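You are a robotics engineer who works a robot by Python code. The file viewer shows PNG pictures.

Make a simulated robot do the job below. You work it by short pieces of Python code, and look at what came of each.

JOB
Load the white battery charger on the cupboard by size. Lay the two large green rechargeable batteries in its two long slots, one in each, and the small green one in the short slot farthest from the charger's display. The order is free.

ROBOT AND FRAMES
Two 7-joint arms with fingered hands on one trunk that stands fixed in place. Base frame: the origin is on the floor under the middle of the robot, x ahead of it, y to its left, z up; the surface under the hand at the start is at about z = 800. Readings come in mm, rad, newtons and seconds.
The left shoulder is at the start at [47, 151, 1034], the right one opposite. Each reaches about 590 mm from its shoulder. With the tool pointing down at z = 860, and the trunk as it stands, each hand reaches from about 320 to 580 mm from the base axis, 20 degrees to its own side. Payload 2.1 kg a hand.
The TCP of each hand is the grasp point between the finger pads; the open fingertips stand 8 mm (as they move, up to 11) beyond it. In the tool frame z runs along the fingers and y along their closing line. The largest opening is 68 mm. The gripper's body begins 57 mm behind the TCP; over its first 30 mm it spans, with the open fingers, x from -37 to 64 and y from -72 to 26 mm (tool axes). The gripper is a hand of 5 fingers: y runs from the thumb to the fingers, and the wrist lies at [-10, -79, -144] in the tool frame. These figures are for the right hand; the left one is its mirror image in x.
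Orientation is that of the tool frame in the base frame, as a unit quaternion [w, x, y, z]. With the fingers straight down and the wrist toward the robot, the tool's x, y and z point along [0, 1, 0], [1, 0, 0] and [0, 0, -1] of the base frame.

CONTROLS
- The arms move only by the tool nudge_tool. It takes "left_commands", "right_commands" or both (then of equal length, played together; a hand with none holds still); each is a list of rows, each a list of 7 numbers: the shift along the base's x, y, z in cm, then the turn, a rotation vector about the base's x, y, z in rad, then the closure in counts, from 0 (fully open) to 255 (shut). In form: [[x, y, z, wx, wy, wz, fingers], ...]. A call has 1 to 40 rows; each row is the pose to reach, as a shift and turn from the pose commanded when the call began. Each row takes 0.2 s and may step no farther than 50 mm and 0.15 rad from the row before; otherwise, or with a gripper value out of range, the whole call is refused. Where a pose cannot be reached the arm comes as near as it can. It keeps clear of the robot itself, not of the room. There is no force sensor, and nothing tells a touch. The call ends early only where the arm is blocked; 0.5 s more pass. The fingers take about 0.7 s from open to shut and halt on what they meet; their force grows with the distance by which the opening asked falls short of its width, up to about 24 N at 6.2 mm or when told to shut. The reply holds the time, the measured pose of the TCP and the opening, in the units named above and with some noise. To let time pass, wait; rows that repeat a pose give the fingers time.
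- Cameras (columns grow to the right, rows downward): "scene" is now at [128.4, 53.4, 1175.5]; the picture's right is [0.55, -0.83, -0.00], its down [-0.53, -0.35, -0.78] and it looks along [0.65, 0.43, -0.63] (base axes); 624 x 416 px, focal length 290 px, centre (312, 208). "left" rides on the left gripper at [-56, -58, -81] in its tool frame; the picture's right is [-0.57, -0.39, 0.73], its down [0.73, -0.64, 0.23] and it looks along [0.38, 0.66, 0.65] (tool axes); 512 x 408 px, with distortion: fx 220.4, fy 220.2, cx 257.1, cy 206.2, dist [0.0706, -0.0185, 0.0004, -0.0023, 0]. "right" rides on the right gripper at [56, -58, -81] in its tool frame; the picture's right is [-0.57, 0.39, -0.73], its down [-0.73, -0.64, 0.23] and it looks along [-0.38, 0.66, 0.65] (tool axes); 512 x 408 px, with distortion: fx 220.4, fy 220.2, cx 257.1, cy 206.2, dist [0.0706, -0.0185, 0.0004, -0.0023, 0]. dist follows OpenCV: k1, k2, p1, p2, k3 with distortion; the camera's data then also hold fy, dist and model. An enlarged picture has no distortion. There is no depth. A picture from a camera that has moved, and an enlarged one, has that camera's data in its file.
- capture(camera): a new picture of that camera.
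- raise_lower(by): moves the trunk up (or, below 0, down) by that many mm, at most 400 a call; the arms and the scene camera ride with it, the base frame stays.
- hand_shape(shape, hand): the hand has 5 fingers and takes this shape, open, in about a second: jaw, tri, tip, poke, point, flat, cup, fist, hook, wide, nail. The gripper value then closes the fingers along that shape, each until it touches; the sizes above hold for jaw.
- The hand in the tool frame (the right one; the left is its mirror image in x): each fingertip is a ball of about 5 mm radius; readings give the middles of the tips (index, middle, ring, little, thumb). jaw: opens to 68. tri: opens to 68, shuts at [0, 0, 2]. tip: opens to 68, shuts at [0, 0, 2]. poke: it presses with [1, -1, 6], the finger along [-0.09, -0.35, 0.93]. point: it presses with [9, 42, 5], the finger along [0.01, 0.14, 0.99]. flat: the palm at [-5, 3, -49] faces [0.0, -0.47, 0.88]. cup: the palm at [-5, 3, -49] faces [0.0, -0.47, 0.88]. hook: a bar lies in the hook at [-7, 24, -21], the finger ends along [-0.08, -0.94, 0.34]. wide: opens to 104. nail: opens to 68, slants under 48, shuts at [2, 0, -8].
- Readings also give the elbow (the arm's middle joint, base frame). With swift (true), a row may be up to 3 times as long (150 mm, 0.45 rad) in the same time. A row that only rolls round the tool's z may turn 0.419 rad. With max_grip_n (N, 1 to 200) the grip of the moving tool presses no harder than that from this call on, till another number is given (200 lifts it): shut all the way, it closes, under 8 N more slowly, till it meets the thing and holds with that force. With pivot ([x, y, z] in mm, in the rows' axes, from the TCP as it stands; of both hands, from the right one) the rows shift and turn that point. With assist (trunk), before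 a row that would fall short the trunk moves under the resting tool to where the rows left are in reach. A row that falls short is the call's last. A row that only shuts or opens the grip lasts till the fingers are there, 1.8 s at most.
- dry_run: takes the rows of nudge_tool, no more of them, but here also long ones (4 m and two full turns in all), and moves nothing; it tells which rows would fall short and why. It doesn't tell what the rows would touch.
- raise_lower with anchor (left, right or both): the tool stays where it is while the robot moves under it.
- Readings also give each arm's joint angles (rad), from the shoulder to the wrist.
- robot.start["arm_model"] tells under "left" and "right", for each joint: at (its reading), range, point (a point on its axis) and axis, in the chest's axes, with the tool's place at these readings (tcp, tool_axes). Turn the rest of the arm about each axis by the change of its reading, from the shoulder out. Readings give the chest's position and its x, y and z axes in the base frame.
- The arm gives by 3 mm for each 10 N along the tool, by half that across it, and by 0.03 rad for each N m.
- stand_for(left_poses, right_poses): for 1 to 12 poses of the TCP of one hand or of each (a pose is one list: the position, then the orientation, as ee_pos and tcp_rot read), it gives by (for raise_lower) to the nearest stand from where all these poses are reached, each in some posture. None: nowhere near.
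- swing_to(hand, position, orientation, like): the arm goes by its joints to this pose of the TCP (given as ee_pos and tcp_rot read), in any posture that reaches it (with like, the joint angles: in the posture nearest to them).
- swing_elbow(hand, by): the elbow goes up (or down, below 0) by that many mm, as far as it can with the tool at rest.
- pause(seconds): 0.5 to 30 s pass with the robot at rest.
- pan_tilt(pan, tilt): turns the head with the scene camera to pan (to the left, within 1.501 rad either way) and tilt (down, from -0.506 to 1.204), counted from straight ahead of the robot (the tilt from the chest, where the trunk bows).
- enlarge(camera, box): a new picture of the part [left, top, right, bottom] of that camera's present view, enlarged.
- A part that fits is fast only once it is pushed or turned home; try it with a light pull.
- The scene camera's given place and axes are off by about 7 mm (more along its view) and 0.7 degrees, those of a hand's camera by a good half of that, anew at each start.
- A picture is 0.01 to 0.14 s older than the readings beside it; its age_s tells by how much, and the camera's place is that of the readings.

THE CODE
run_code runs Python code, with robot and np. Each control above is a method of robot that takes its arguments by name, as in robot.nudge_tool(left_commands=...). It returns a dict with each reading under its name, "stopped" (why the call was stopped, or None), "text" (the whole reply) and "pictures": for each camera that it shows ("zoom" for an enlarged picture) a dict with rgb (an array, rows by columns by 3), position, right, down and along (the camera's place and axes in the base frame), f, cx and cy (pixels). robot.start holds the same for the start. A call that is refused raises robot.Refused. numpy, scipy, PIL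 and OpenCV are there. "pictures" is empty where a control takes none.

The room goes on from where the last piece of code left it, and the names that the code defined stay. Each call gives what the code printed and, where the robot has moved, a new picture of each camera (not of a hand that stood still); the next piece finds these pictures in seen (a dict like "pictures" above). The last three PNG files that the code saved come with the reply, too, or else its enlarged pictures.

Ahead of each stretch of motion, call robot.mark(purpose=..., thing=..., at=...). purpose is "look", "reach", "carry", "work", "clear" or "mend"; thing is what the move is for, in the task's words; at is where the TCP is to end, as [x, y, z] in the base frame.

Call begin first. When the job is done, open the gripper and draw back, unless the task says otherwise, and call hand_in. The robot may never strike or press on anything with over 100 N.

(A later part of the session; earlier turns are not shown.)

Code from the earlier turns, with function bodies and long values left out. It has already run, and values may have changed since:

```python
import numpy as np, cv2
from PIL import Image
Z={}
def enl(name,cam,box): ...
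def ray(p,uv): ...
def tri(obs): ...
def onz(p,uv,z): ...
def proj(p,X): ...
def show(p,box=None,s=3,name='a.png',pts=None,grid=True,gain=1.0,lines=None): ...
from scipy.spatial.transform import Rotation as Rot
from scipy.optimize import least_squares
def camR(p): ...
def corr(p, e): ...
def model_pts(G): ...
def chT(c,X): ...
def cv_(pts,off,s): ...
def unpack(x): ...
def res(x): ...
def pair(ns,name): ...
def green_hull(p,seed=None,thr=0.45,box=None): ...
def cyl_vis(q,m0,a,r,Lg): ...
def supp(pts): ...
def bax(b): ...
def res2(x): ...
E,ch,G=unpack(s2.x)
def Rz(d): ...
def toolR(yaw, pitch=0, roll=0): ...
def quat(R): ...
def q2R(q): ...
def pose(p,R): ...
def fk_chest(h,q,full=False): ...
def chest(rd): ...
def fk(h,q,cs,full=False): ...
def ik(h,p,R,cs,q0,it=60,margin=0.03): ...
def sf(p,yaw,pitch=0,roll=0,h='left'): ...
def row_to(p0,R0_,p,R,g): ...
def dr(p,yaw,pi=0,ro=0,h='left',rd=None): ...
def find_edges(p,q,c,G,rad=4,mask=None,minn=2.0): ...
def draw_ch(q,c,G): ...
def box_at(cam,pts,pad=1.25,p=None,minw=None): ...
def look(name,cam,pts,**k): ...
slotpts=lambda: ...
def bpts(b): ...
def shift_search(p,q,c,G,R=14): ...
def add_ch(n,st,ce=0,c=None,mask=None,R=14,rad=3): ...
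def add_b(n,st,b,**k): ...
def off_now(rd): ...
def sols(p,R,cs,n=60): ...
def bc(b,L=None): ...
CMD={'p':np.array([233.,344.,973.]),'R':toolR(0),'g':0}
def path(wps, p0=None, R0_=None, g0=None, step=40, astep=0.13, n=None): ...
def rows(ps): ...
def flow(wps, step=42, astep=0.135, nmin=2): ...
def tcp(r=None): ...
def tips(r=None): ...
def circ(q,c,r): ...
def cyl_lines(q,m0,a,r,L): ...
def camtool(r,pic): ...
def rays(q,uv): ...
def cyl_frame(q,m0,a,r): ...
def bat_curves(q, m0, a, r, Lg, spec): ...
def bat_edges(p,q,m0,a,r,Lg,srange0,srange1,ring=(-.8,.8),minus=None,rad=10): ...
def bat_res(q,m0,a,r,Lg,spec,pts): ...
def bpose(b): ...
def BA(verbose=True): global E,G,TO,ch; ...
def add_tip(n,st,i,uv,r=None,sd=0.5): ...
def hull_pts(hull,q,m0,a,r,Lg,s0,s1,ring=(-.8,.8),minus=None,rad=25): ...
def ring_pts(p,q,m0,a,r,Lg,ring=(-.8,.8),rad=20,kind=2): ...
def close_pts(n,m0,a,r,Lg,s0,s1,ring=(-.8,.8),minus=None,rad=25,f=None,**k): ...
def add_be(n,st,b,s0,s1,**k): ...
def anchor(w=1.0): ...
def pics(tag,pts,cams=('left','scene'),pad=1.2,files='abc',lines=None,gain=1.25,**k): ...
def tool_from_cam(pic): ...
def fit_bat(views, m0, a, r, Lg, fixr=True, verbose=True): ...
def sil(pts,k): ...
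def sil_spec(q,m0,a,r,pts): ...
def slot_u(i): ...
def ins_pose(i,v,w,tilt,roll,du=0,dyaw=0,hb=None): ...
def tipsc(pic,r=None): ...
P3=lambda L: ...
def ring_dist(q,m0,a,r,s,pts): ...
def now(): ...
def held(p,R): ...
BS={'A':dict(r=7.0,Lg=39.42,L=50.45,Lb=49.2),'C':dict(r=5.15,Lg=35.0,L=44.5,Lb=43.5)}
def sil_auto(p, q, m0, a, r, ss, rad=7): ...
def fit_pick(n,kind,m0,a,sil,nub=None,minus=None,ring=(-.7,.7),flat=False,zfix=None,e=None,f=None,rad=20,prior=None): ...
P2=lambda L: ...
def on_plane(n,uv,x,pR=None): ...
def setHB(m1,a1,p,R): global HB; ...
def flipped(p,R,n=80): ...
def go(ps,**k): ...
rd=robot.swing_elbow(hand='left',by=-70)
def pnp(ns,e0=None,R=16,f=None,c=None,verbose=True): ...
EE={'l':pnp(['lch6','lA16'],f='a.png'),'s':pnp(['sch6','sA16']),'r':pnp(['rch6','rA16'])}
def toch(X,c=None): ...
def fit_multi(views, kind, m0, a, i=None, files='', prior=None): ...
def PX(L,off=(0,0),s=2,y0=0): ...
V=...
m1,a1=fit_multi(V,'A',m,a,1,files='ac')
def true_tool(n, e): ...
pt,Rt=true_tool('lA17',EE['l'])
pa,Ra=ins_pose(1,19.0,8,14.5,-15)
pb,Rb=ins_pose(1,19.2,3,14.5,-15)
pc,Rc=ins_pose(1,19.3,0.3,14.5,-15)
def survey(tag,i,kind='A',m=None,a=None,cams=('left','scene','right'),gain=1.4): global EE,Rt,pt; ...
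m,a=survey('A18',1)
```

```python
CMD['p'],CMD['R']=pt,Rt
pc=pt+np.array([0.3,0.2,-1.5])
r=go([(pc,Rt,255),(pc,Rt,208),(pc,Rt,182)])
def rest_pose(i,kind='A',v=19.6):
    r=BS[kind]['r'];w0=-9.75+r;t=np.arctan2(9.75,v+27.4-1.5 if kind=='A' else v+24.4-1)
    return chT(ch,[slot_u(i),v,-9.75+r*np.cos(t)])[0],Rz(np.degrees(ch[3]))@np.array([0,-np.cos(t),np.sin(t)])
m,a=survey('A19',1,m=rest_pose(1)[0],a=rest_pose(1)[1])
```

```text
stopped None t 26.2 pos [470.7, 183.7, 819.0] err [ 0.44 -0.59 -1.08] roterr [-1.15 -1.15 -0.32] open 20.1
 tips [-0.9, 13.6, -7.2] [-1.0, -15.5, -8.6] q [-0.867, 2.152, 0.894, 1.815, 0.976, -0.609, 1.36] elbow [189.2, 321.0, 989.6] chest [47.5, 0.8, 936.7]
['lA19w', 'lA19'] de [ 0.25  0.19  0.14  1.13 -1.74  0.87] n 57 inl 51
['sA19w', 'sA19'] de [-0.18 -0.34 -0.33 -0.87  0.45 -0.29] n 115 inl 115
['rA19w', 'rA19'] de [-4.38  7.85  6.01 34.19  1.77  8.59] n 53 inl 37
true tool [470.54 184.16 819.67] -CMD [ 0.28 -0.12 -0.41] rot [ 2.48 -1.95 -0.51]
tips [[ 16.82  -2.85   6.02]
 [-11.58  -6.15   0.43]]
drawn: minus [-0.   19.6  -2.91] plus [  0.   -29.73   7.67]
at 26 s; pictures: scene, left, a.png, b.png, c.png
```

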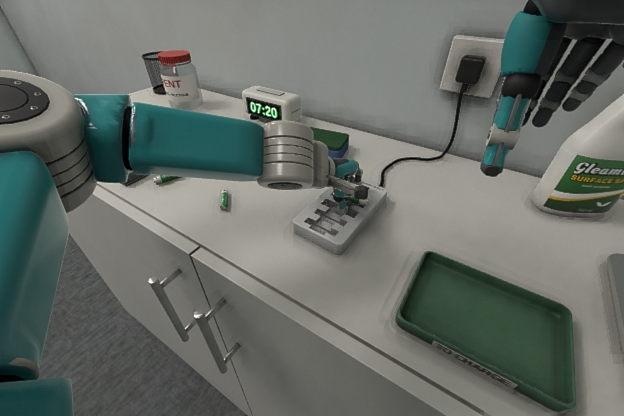

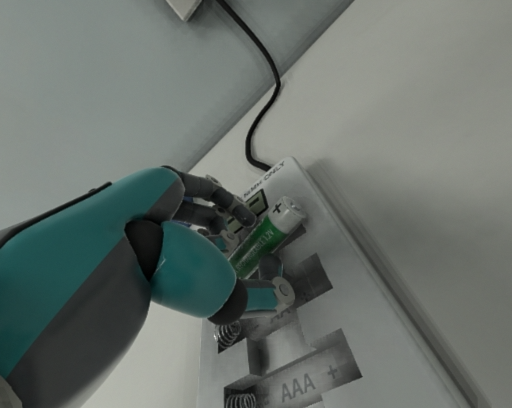

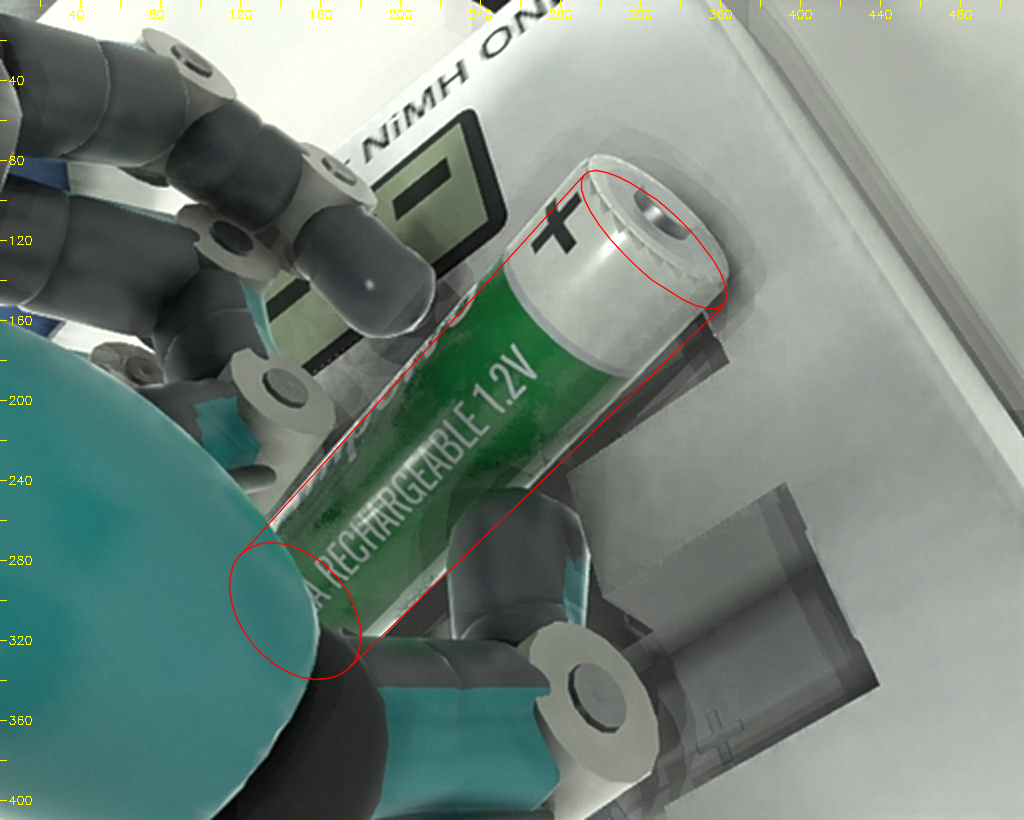

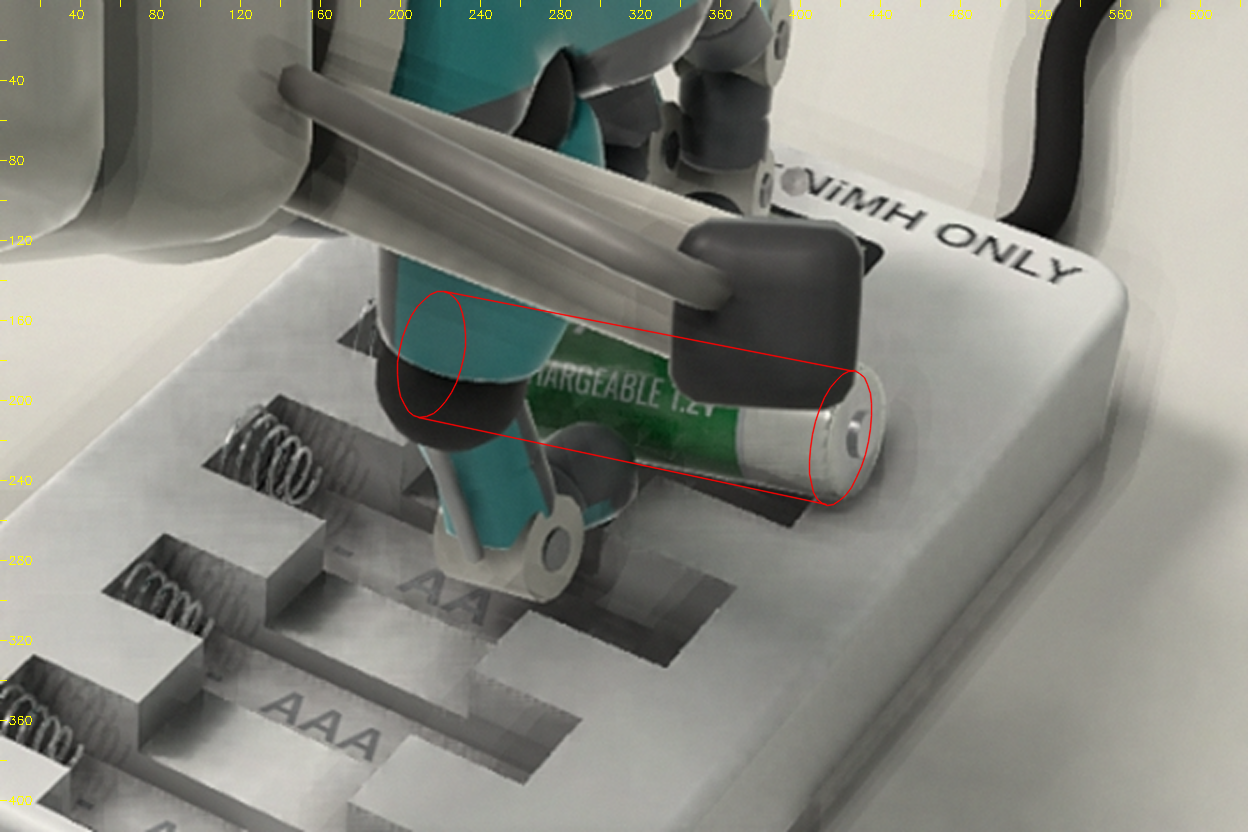

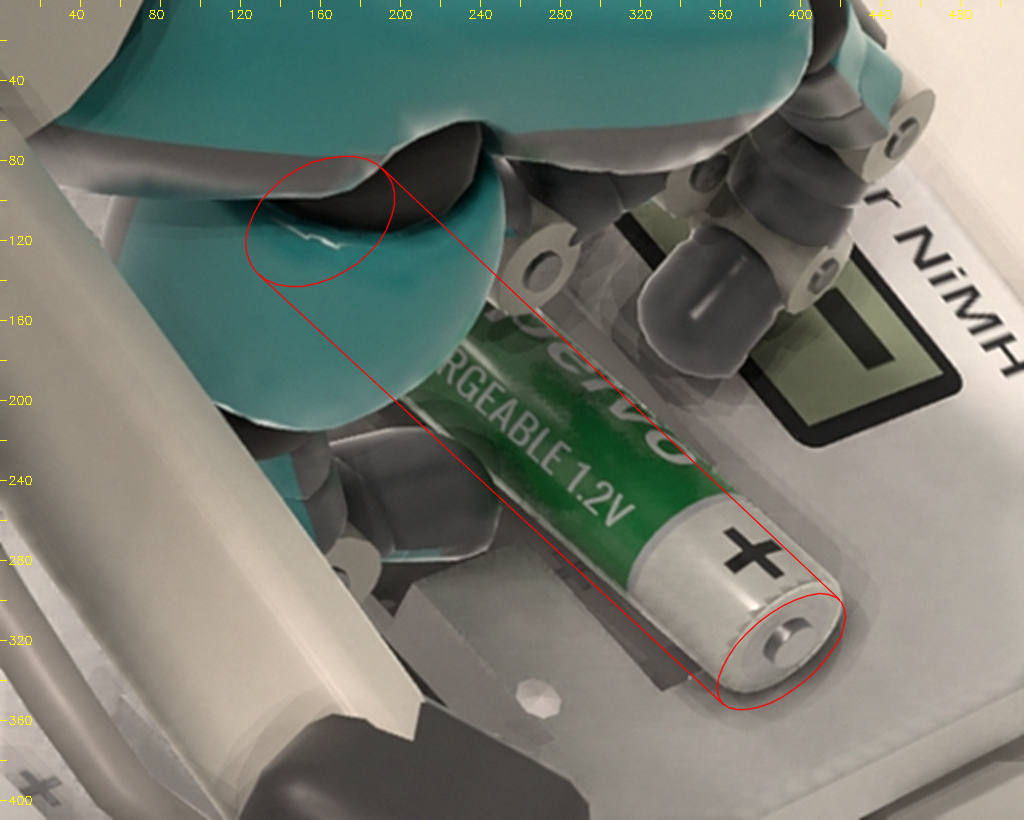

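```python
ER=np.array(E['r'])+np.array([-0.05,-0.28,-0.04,-2.7,0.64,-0.54])
Bc=np.array([-1.5,-1.0,-8.0])
def bar_pose(i,v,w,tilt=0,roll=0,du=0,B=None):
    R=Rz(np.degrees(ch[3]))@Rot.from_rotvec([-np.radians(tilt),0,0]).as_matrix()@toolR(0,0,roll)
    return chT(ch,[slot_u(i)+du,v,w])[0]-R@(Bc if B is None else B),R
CMD['p'],CMD['R']=pt,Rt
print(toch(pt+Rt@Bc)-[G['u1'],0,0])
robot.mark(purpose='work',thing='large green rechargeable battery',at=[float(v) for v in bar_pose(1,-26,7,-8)[0]])
ps=[(pt+[-2.3,0,3],Rt,182),(pt+[-2.8,-1,11],Rt,182),bar_pose(1,-10,22,10,-11,du=0.5)+(182,),bar_pose(1,-20,25,4,-7,du=1)+(215,),bar_pose(1,-31,24,-2,-3,du=1)+(255,),bar_pose(1,-38,20,-7,0,du=1)+(255,),bar_pose(1,-38,16.5,-8,0,du=1)+(255,),bar_pose(1,-38,16.5,-8,0,du=1)+(255,)]
r=go(ps,max_grip_n=10)
m,a=survey('A20',1,m=rest_pose(1)[0],a=rest_pose(1)[1])
```

```text
[ 2.58 -5.02  3.43]
stopped None t 29.0 pos [465.4, 155.1, 831.2] err [-0.54  1.15 -1.48] roterr [-6.58 -0.04 -2.28] open 0.1
 tips [-3.0, 1.6, -7.2] [-0.7, -4.6, -7.3] q [-0.794, 2.485, 0.911, 1.646, 1.388, -0.951, 0.977] elbow [226.0, 270.2, 1021.1] chest [47.7, 0.7, 935.9]
['lA20w', 'lA20'] de [ 0.8  -0.32  0.49 -0.51 -0.65 -0.68] n 61 inl 56
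['sA20w', 'sA20'] de [ 0.03 -0.25 -0.21 -0.6  -0.19 -0.54] n 142 inl 139
['rA20w', 'rA20'] de [-0.11 -0.24  0.16 -2.81  0.17 -0.06] n 48 inl 47
true tool [465.61 154.65 830.99] -CMD [-0.33  0.7  -1.69] rot [-6.24  0.7  -2.08]
tips [[  3.24 -38.64  13.83]
 [ -2.95 -36.36  14.24]]
drawn: minus [-0.   19.6  -2.91] plus [  0.   -29.73   7.67]
at 29 s; pictures: scene, left, a.png, b.png, c.png
```

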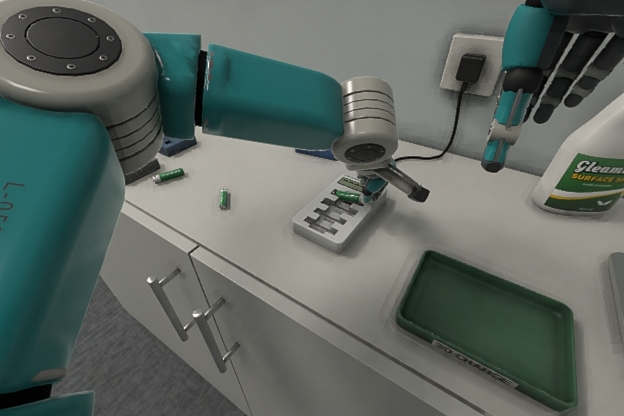

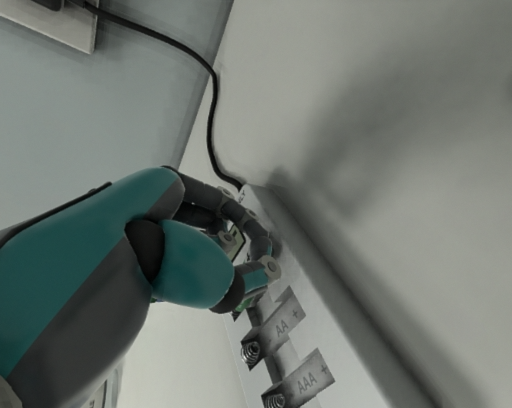

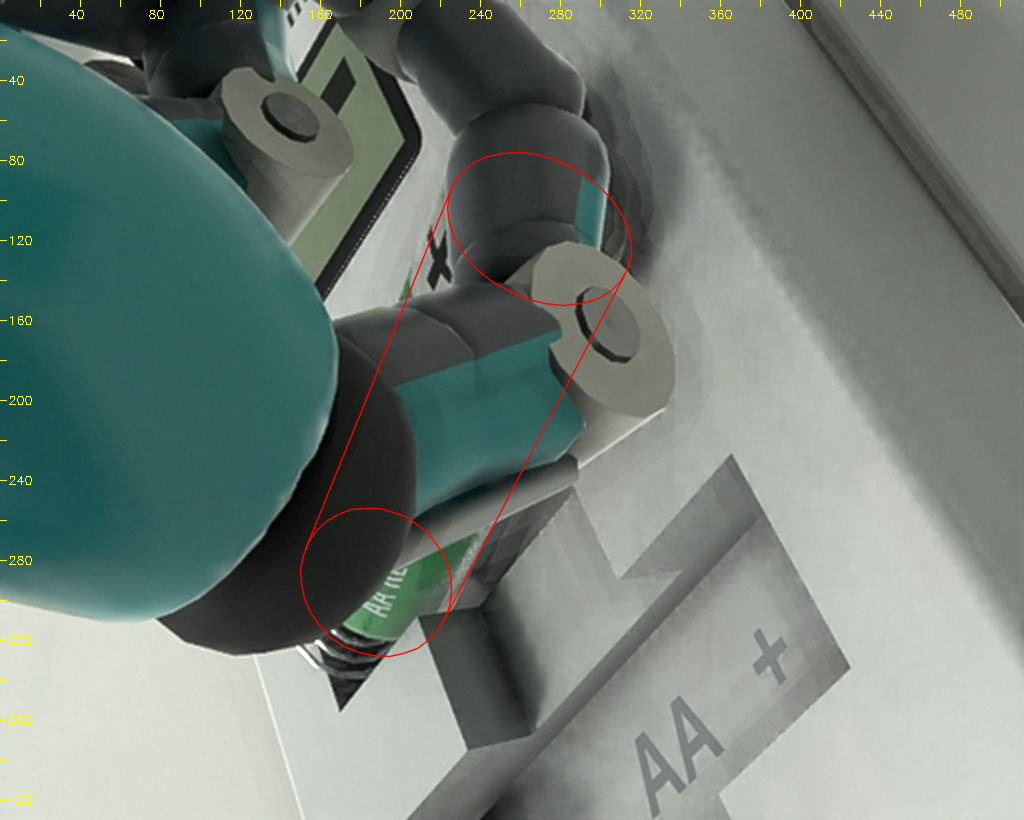

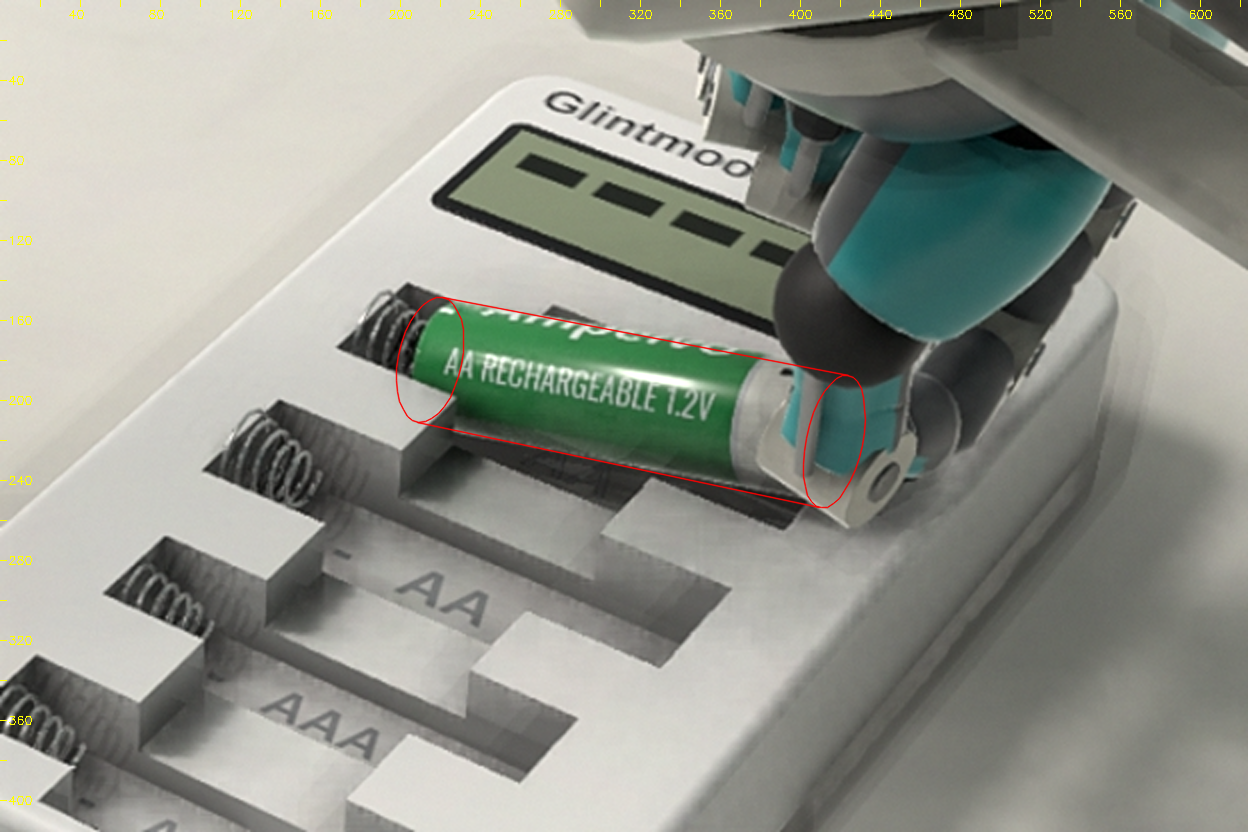

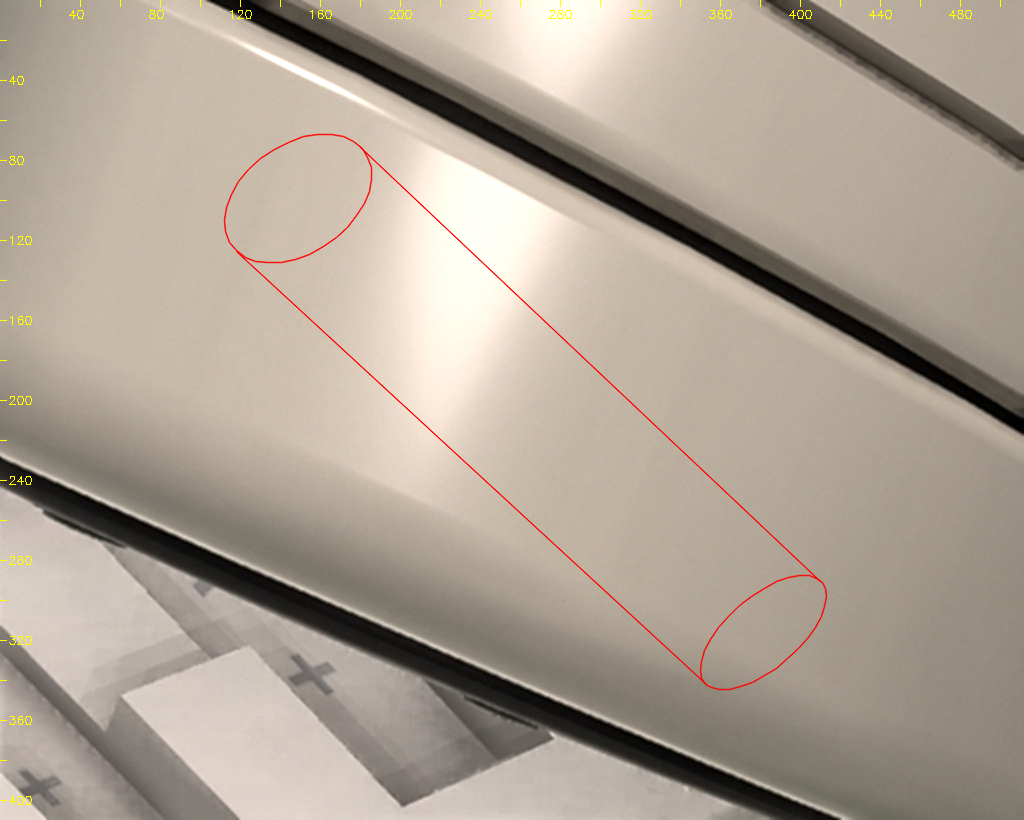

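```python
CMD['p'],CMD['R']=pt,Rt
def mv(du,dv,dw,g=255,base=None): return ((CMD['p'] if base is None else base)+Rz(np.degrees(ch[3]))@np.array([du,dv,dw]),CMD['R'],g)
def scene_zoom(tag,i,f='a.png',kind='A',m=None,a=None,gain=1.4,model=True):
    o=slot_u(i);n='s'+tag+'z';look(n,'scene',chT(ch,[[o+9,29,0],[o+9,-38,16],[o-9,29,0],[o-9,-38,0]]),pad=1.0,minw=45);q=corr(Z[n],EE['s']);L=[]
    if model: L+=[(l,(0,0,255)) for l in draw_ch(q,ch,G)]
    if m is not None: L+=cyl_lines(q,m,a,BS[kind]['r'],BS[kind]['Lb'])
    show(Z[n],s=2,name=f,gain=gain,lines=L);return n
scene_zoom('A20',1,'p.png')
r=go([mv(0,2,2),mv(0,5,2),mv(0,8,1.7)])
m,a=survey('A21',1,m=rest_pose(1,v=21)[0],a=rest_pose(1,v=21)[1],cams=('left','scene'))
scene_zoom('A21',1,'c.png');Image.open('p.png').save('b.png')
```

```text
stopped None t 30.0 pos [466.1, 161.8, 835.5] err [ 0.2  -0.84  2.81] roterr [-0.35 -0.74 -0.19] open 0.1
 tips [-3.0, 1.6, -7.2] [-0.7, -4.6, -7.3] q [-0.784, 2.463, 0.908, 1.637, 1.401, -0.948, 0.937] elbow [221.7, 271.6, 1021.3] chest [47.3, 0.5, 936.0]
['lA21w', 'lA21'] de [ 0.6   0.14 -1.26  3.45 -0.22  3.09] n 66 inl 63
['sA21w', 'sA21'] de [-0.02  0.02 -0.51 -1.04  2.83  2.43] n 140 inl 140
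true tool [465.73 161.14 834.56] -CMD [-0.17 -1.51  1.87] rot [-0.44 -0.87 -4.11]
tips [[  3.11 -32.16  17.4 ]
 [ -3.08 -29.85  17.8 ]]
drawn: minus [ 0.  21.  -2.9] plus [  0.   -28.39   7.37]
at 30 s; pictures: scene, left, a.png, c.png, b.png
```

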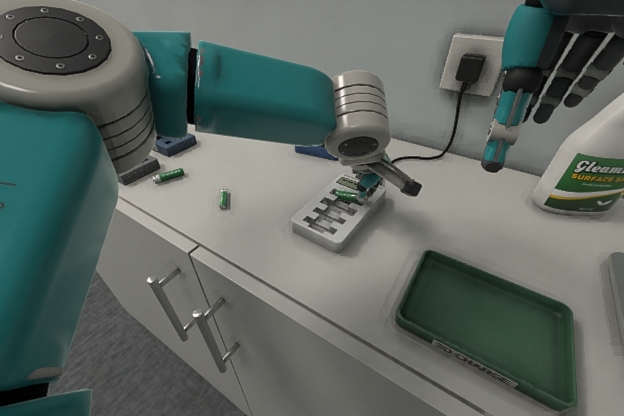

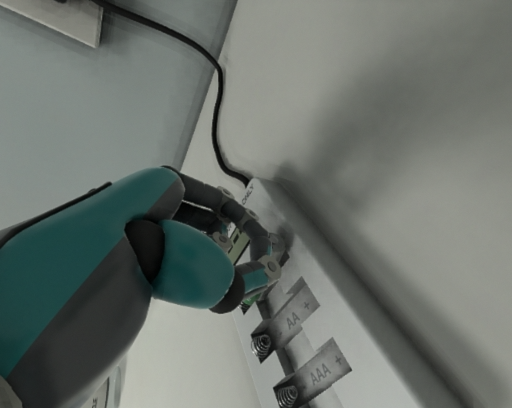

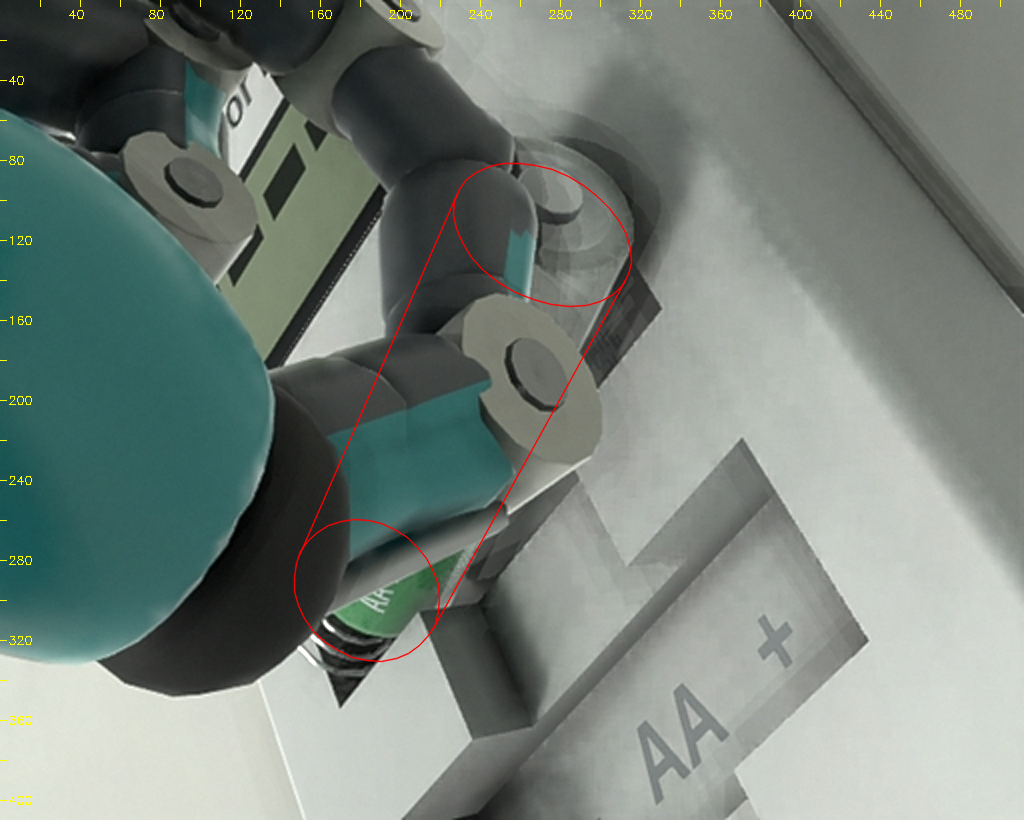

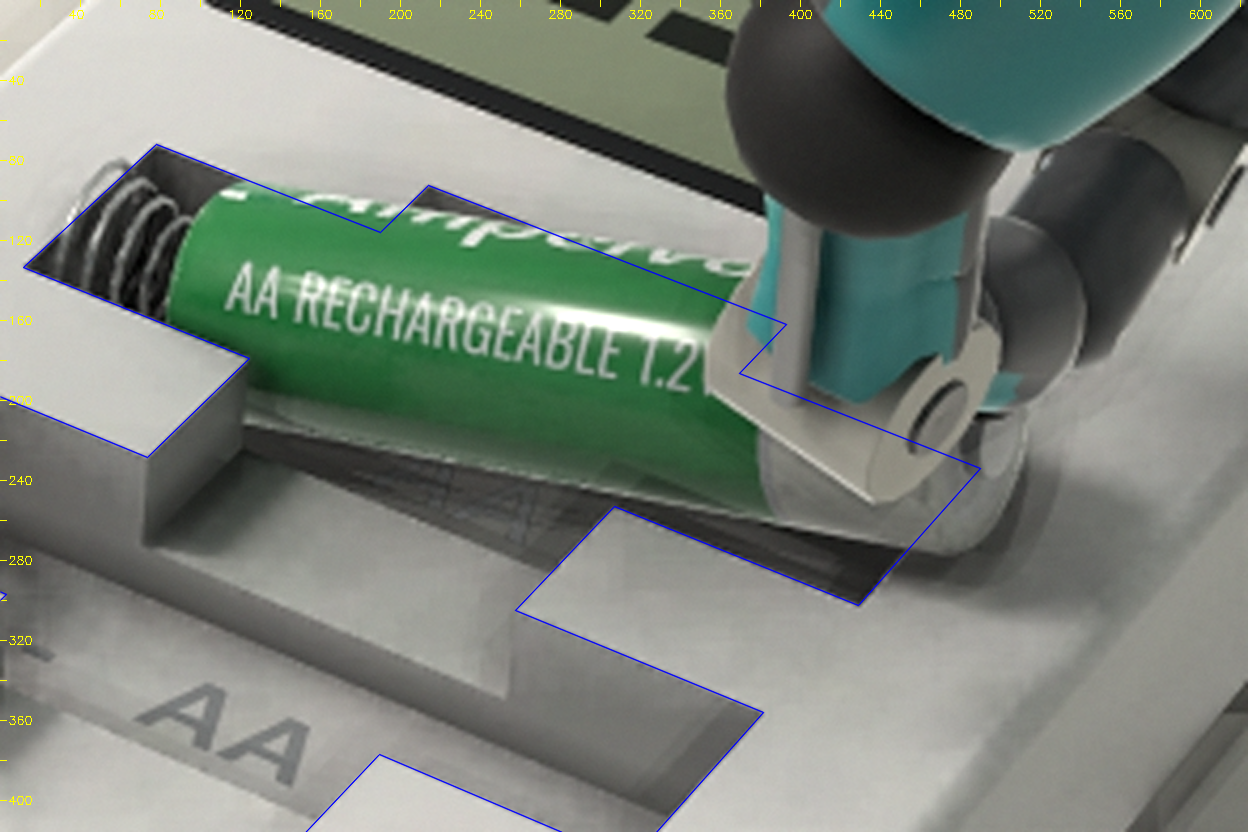

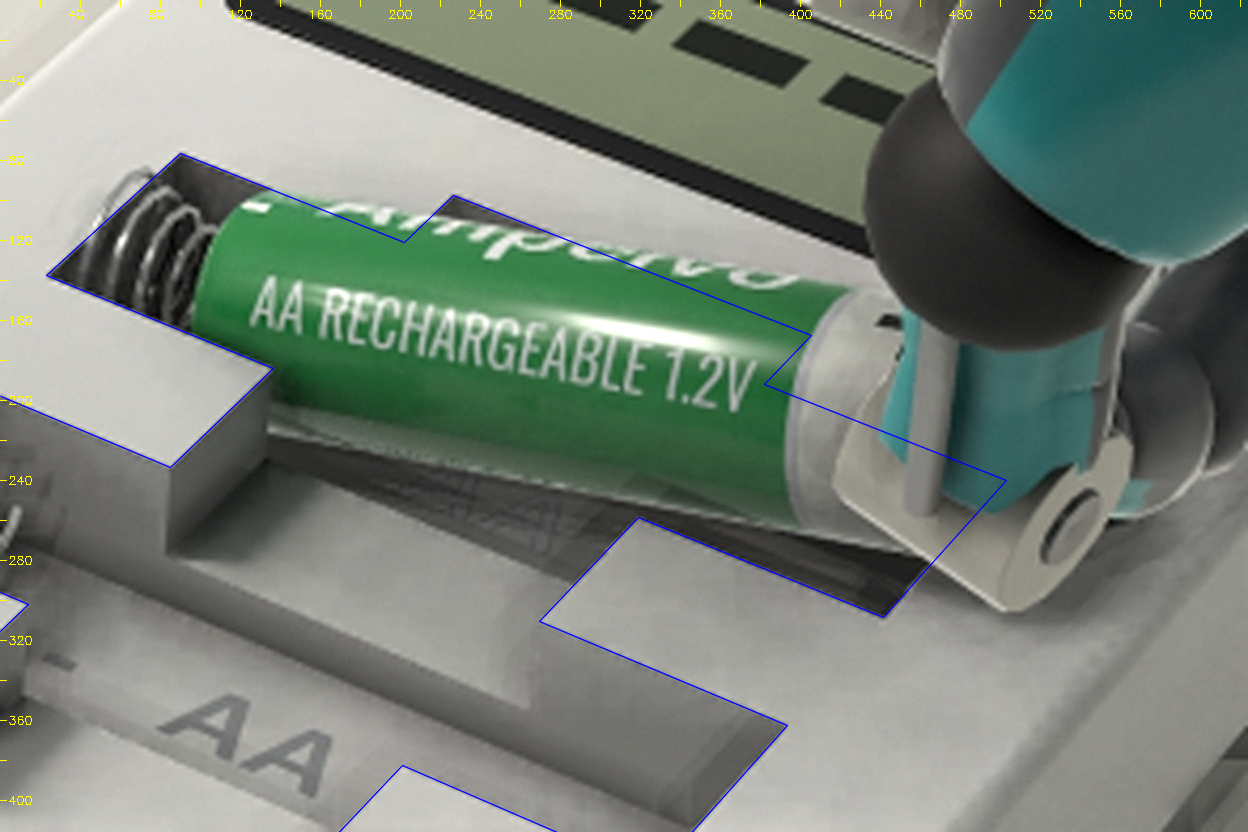

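```python
ES=np.array(E['s'])+np.array([-0.1,-0.27,-0.3,-0.67,0.2,-0.43])
def fit_ch(ns,R=20):
    global ch
    c=ch.copy();P=model_pts(G)
    for it,rad in enumerate((5,3,2.5)):
        ed=[]
        for n in ns:
            q=corr(Z[n],ES)
            if it==0: du,dv=shift_search(Z[n],q,c,G,R);q['cx']+=du;q['cy']+=dv
            ed.append(find_edges(Z[n],q,c,G,rad=rad,minn=3))
        def F_(x):
            o=[];cc=[x[0],x[1],c[2],x[2]]
            for n,ee in zip(ns,ed):
                q=corr(Z[n],ES);A=proj(q,chT(cc,np.array([P[x[0]] for x in ee])));B=proj(q,chT(cc,np.array([P[x[1]] for x in ee])));M=np.array([x[2] for x in ee])
                t=B-A;t/=np.linalg.norm(t,axis=1)[:,None];o.append((t[:,0]*(M-A)[:,1]-t[:,1]*(M-A)[:,0])/0.5)
            return np.concatenate(o)
        s=least_squares(F_,c[[0,1,3]],loss='soft_l1' if it==0 else 'cauchy');c[[0,1,3]]=s.x
    print('charger',c[:2],np.degrees(c[3]).round(2),'moved',c[:2]-ch[:2],np.degrees(c[3]-ch[3]).round(2),'inl',int((np.abs(s.fun)<2).sum()),len(s.fun));ch=c
CH0=ch.copy()
fit_ch(['sA21w','sA21'])
def survey(tag,i,kind='A',mv_=None,cams=('left','scene'),gain=1.4,draw=True):
    global EE,pt,Rt
    o=slot_u(i);near=lambda:chT(ch,[[o+12,29,0],[o+12,-36,18],[o-12,29,0],[o-12,-36,0]]);EE={'s':ES,'r':ER}
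    look('s'+tag+'w','scene',slotpts(),pad=1.1);fit_ch(['s'+tag+'w'])
    for cam in cams:
        c=cam[0];look(c+tag,cam,near(),pad=1.03,minw=45)
        if c=='l':
            look(c+tag+'w',cam,chT(ch,[[o+20,28,0],[o+20,-28,0],[o-55,28,0],[o-55,-28,0]]) if i<3 else slotpts(),pad=1.05);EE[c]=pnp([c+tag+'w',c+tag])
            pt,Rt=true_tool('l'+tag,EE['l']);print('true tool',pt,'-CMD',pt-CMD['p'],'rot',Rot.from_matrix(Rt@CMD['R'].T).as_rotvec()*1e3)
            print('tips',(toch(np.array([pt+Rt@np.array(rd['left_fingertips'][j]) for j in (0,4)]))-[o,0,0]).ravel())
    m,a=held(pt,Rt) if mv_ is None else mv_()
    for cam,f in zip(cams,'abc'):
        c=cam[0];q=corr(Z[c+tag],EE[c]);show(Z[c+tag],s=2,name=f+'.png',gain=gain,lines=cyl_lines(q,m,a,BS[kind]['r'],BS[kind]['Lb']) if draw else None)
    print('drawn: minus',toch(m)-[o,0,0],'plus',toch(m+a*BS[kind]['L'])-[o,0,0]);return m,a
m,a=survey('A22',1,mv_=lambda:rest_pose(1,v=17.6))
look('lA22m','left',chT(ch,[[G['u1']+8,29,0],[G['u1']-8,12,3],[G['u1']-8,29,0]]),pad=1.3,minw=40);show(Z['lA22m'],s=2,name='c.png',gain=1.6)
```

```text
charger [438.88 191.78] -1.82 moved [0.1  1.43] 0.24 inl 140 141
charger [438.87 191.79] -1.82 moved [-0.01  0.02] 0.0 inl 78 79
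['lA22w', 'lA22'] de [-0.14  0.91 -0.38  0.46 -1.07  0.32] n 66 inl 62
true tool [465.95 162.71 834.55] -CMD [0.05 0.06 1.85] rot [-0.6  -1.39  0.02]
tips [  3.11 -32.15  17.39  -3.08 -29.84  17.79]
drawn: minus [ 0.   17.6  -2.92] plus [ -0.   -31.63   8.11]
at 30 s; pictures: a.png, b.png, c.png
```

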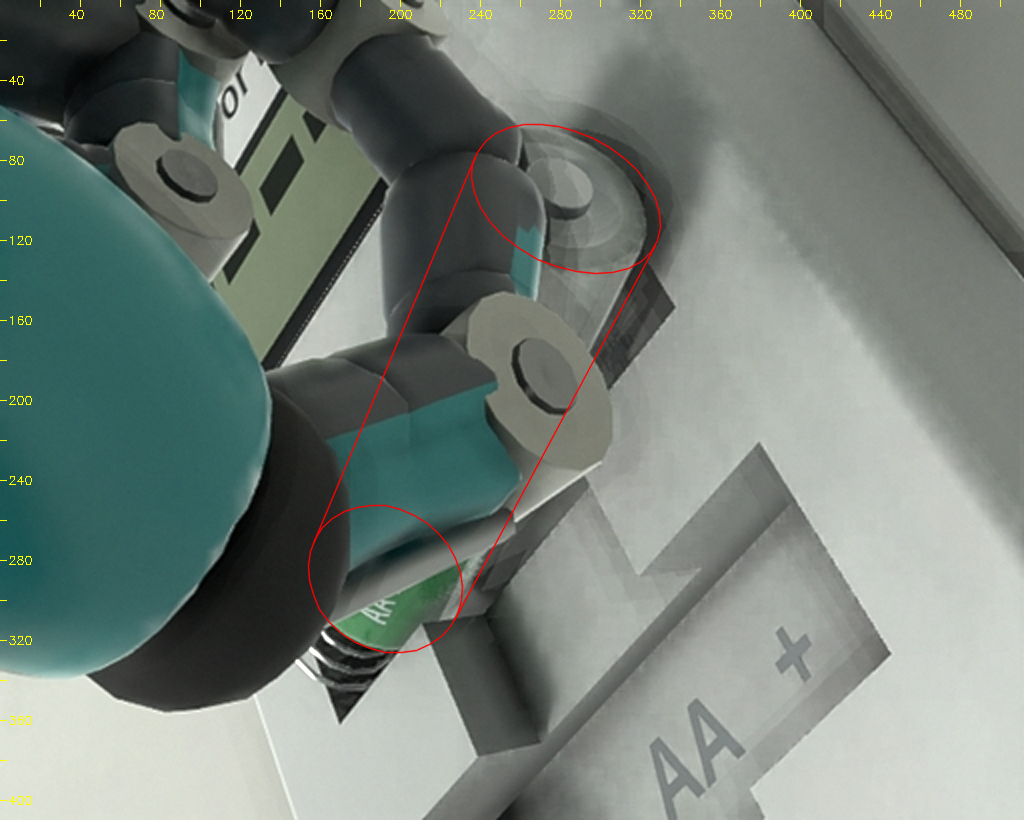

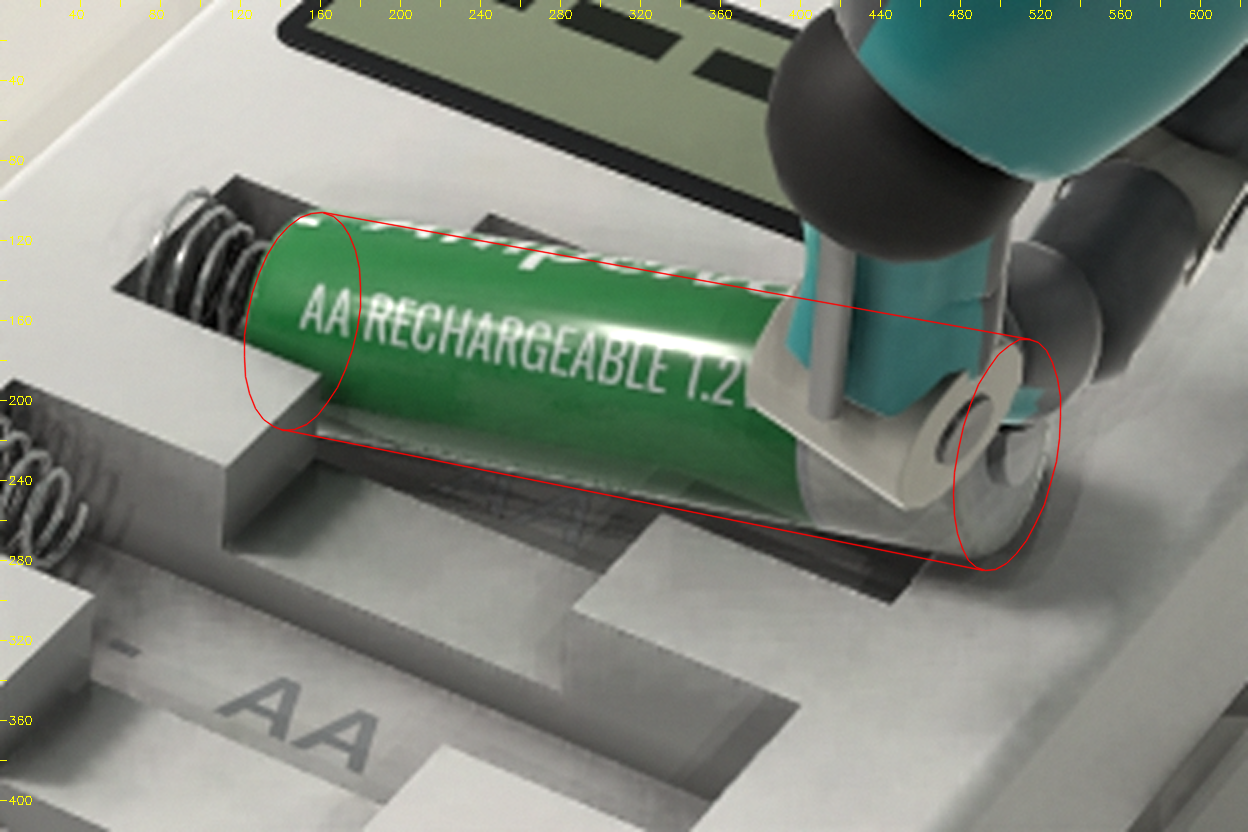

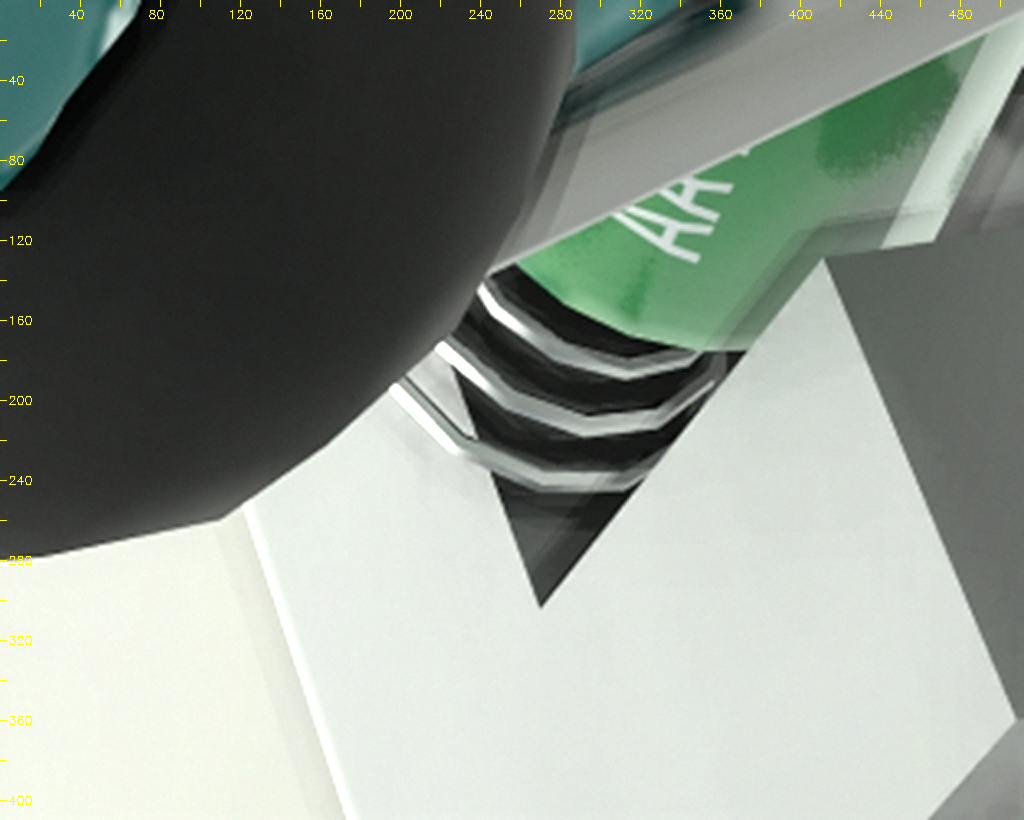

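```python
BS['A']=dict(r=6.9,Lg=38.85,L=49.7,Lb=48.5)
CMD['p'],CMD['R']=pt-np.array([0,0,1.0]),Rt
robot.mark(purpose='mend',thing='large green rechargeable battery',at=[float(v) for v in bar_pose(1,-36,13.3,-8)[0]])
r=go([mv(0.3,-4,0.8),mv(0.5,-6.5,-1.5),mv(0.5,-6.5,-3.8)])
m,a=survey('A23',1,mv_=lambda:rest_pose(1,v=17.6))
```

```text
stopped None t 30.9 pos [466.8, 157.2, 829.0] err [ 0.56  1.01 -0.75] roterr [ 0.25  0.65 -0.21] open 0.1
 tips [-3.0, 1.6, -7.2] [-0.7, -4.6, -7.3] q [-0.796, 2.48, 0.904, 1.642, 1.386, -0.942, 0.97] elbow [222.3, 271.7, 1020.0] chest [47.6, 0.7, 935.9]
charger [438.92 191.82] -1.83 moved [0.05 0.03] -0.01 inl 76 78
['lA23w', 'lA23'] de [ 0.47 -0.05 -1.13  0.07 -2.46 -0.88] n 57 inl 54
true tool [466.34 157.67 829.99] -CMD [0.1  1.47 0.24] rot [ 1.58  0.68 -0.25]
tips [  3.63 -37.2   12.83  -2.56 -34.9   13.23]
drawn: minus [-0.   17.6  -3.02] plus [ -0.   -30.9    7.85]
at 31 s; pictures: scene, left, a.png, b.png
```

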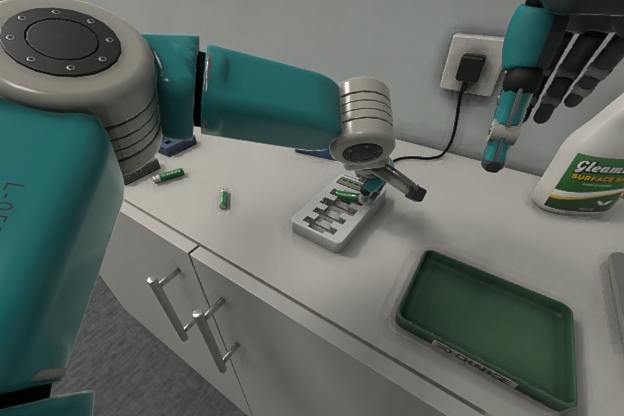

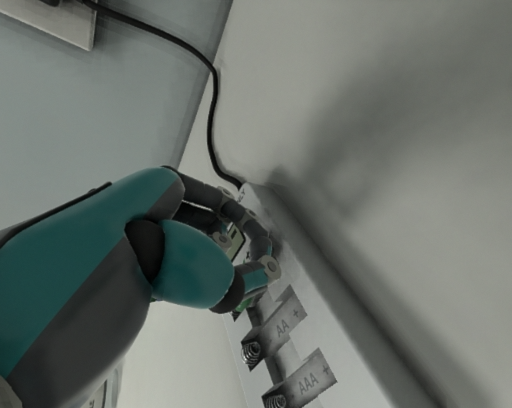

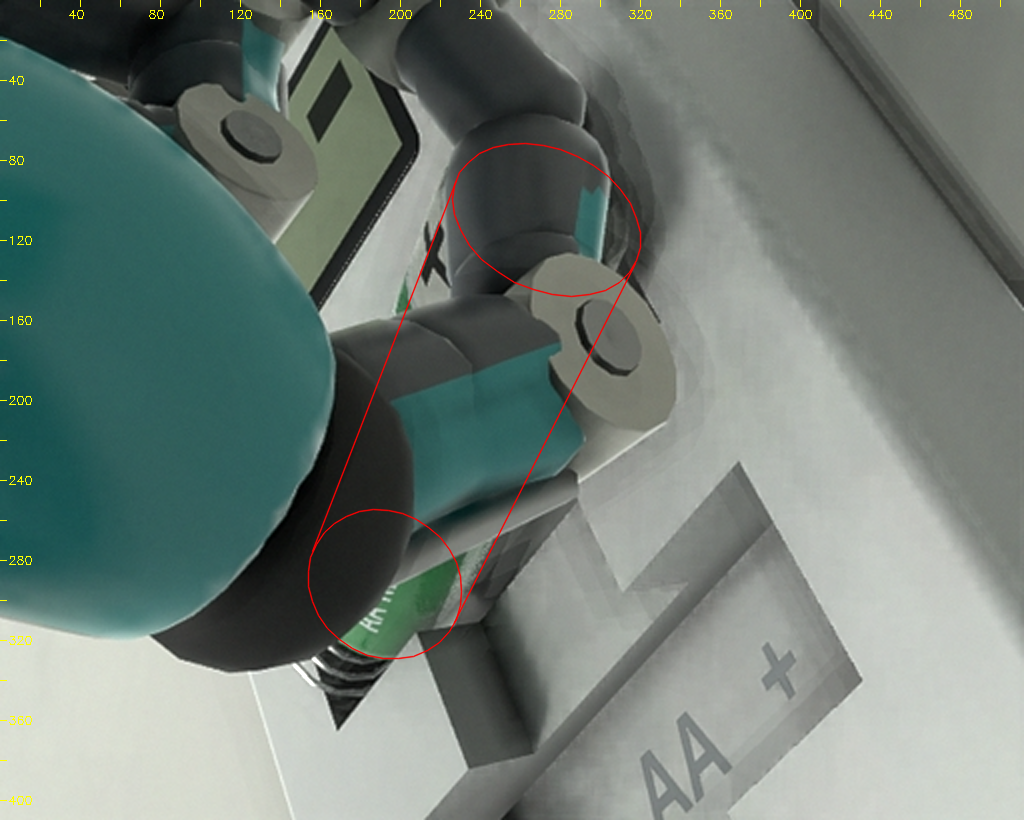

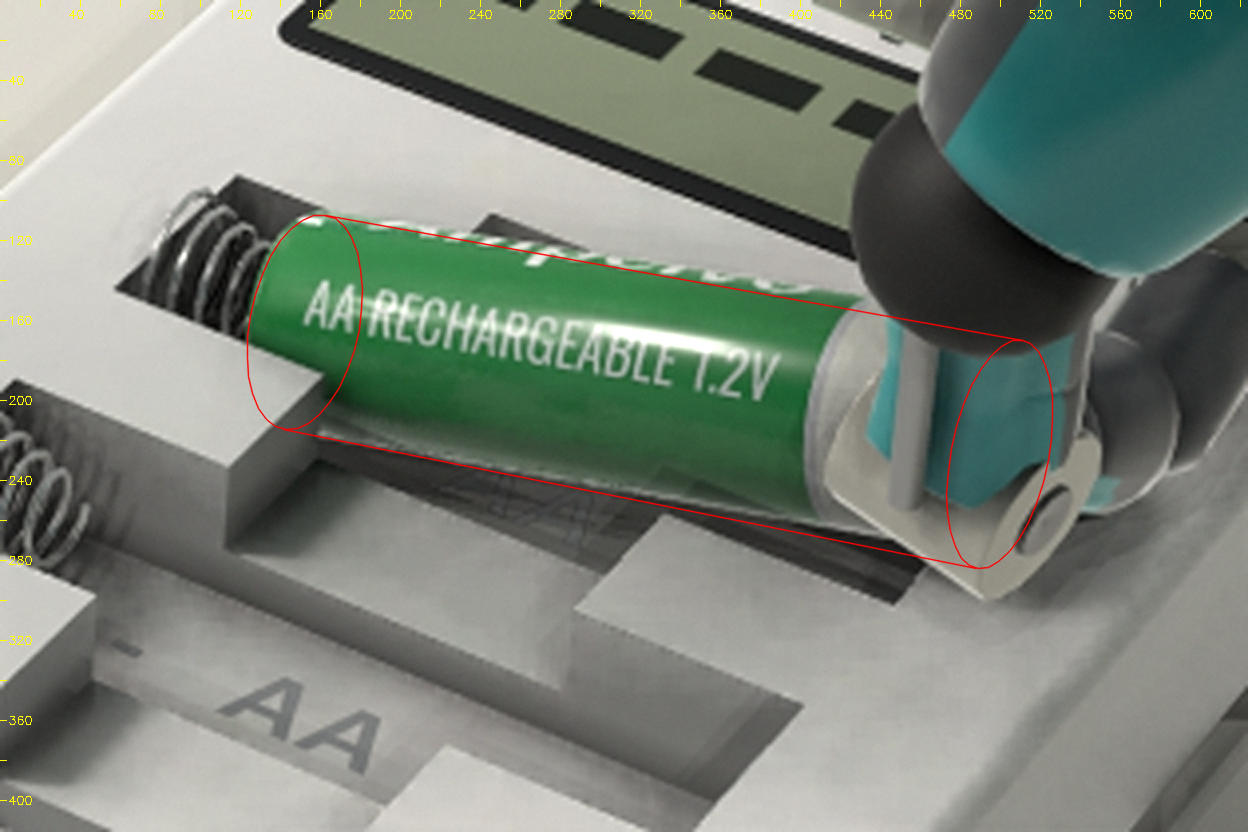

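```python
CMD['p'],CMD['R']=pt,Rt
robot.mark(purpose='work',thing='large green rechargeable battery',at=[float(v) for v in bar_pose(1,-27,12.5,-8)[0]])
r=go([mv(1.2,1.5,-0.3),mv(1.5,4,-0.5),mv(1.5,7,-0.8)])
m,a=survey('A24',1,mv_=lambda:rest_pose(1,v=17.6))
```

```text
stopped None t 31.9 pos [468.0, 164.8, 828.6] err [-0.07  0.18 -0.59] roterr [-1.32 -0.03  0.04] open 0.1
 tips [-3.0, 1.6, -7.2] [-0.7, -4.6, -7.3] q [-0.798, 2.464, 0.899, 1.63, 1.391, -0.932, 0.941] elbow [222.4, 267.8, 1019.0] chest [47.6, 0.6, 935.9]
charger [439.56 196.38] -0.98 moved [0.64 4.56] 0.85 inl 77 77
['lA24w', 'lA24'] de [ 2.07  0.56  0.04 -0.02 -2.1   1.58] n 57 inl 56
true tool [468.01 164.06 828.78] -CMD [-0.06 -0.55 -0.41] rot [-0.52  0.44 -0.35]
tips [  4.06 -35.79  11.62  -2.09 -33.39  12.02]
drawn: minus [ 0.   17.6  -3.02] plus [  0.   -30.9    7.85]
at 32 s; pictures: scene, left, a.png, b.png
```

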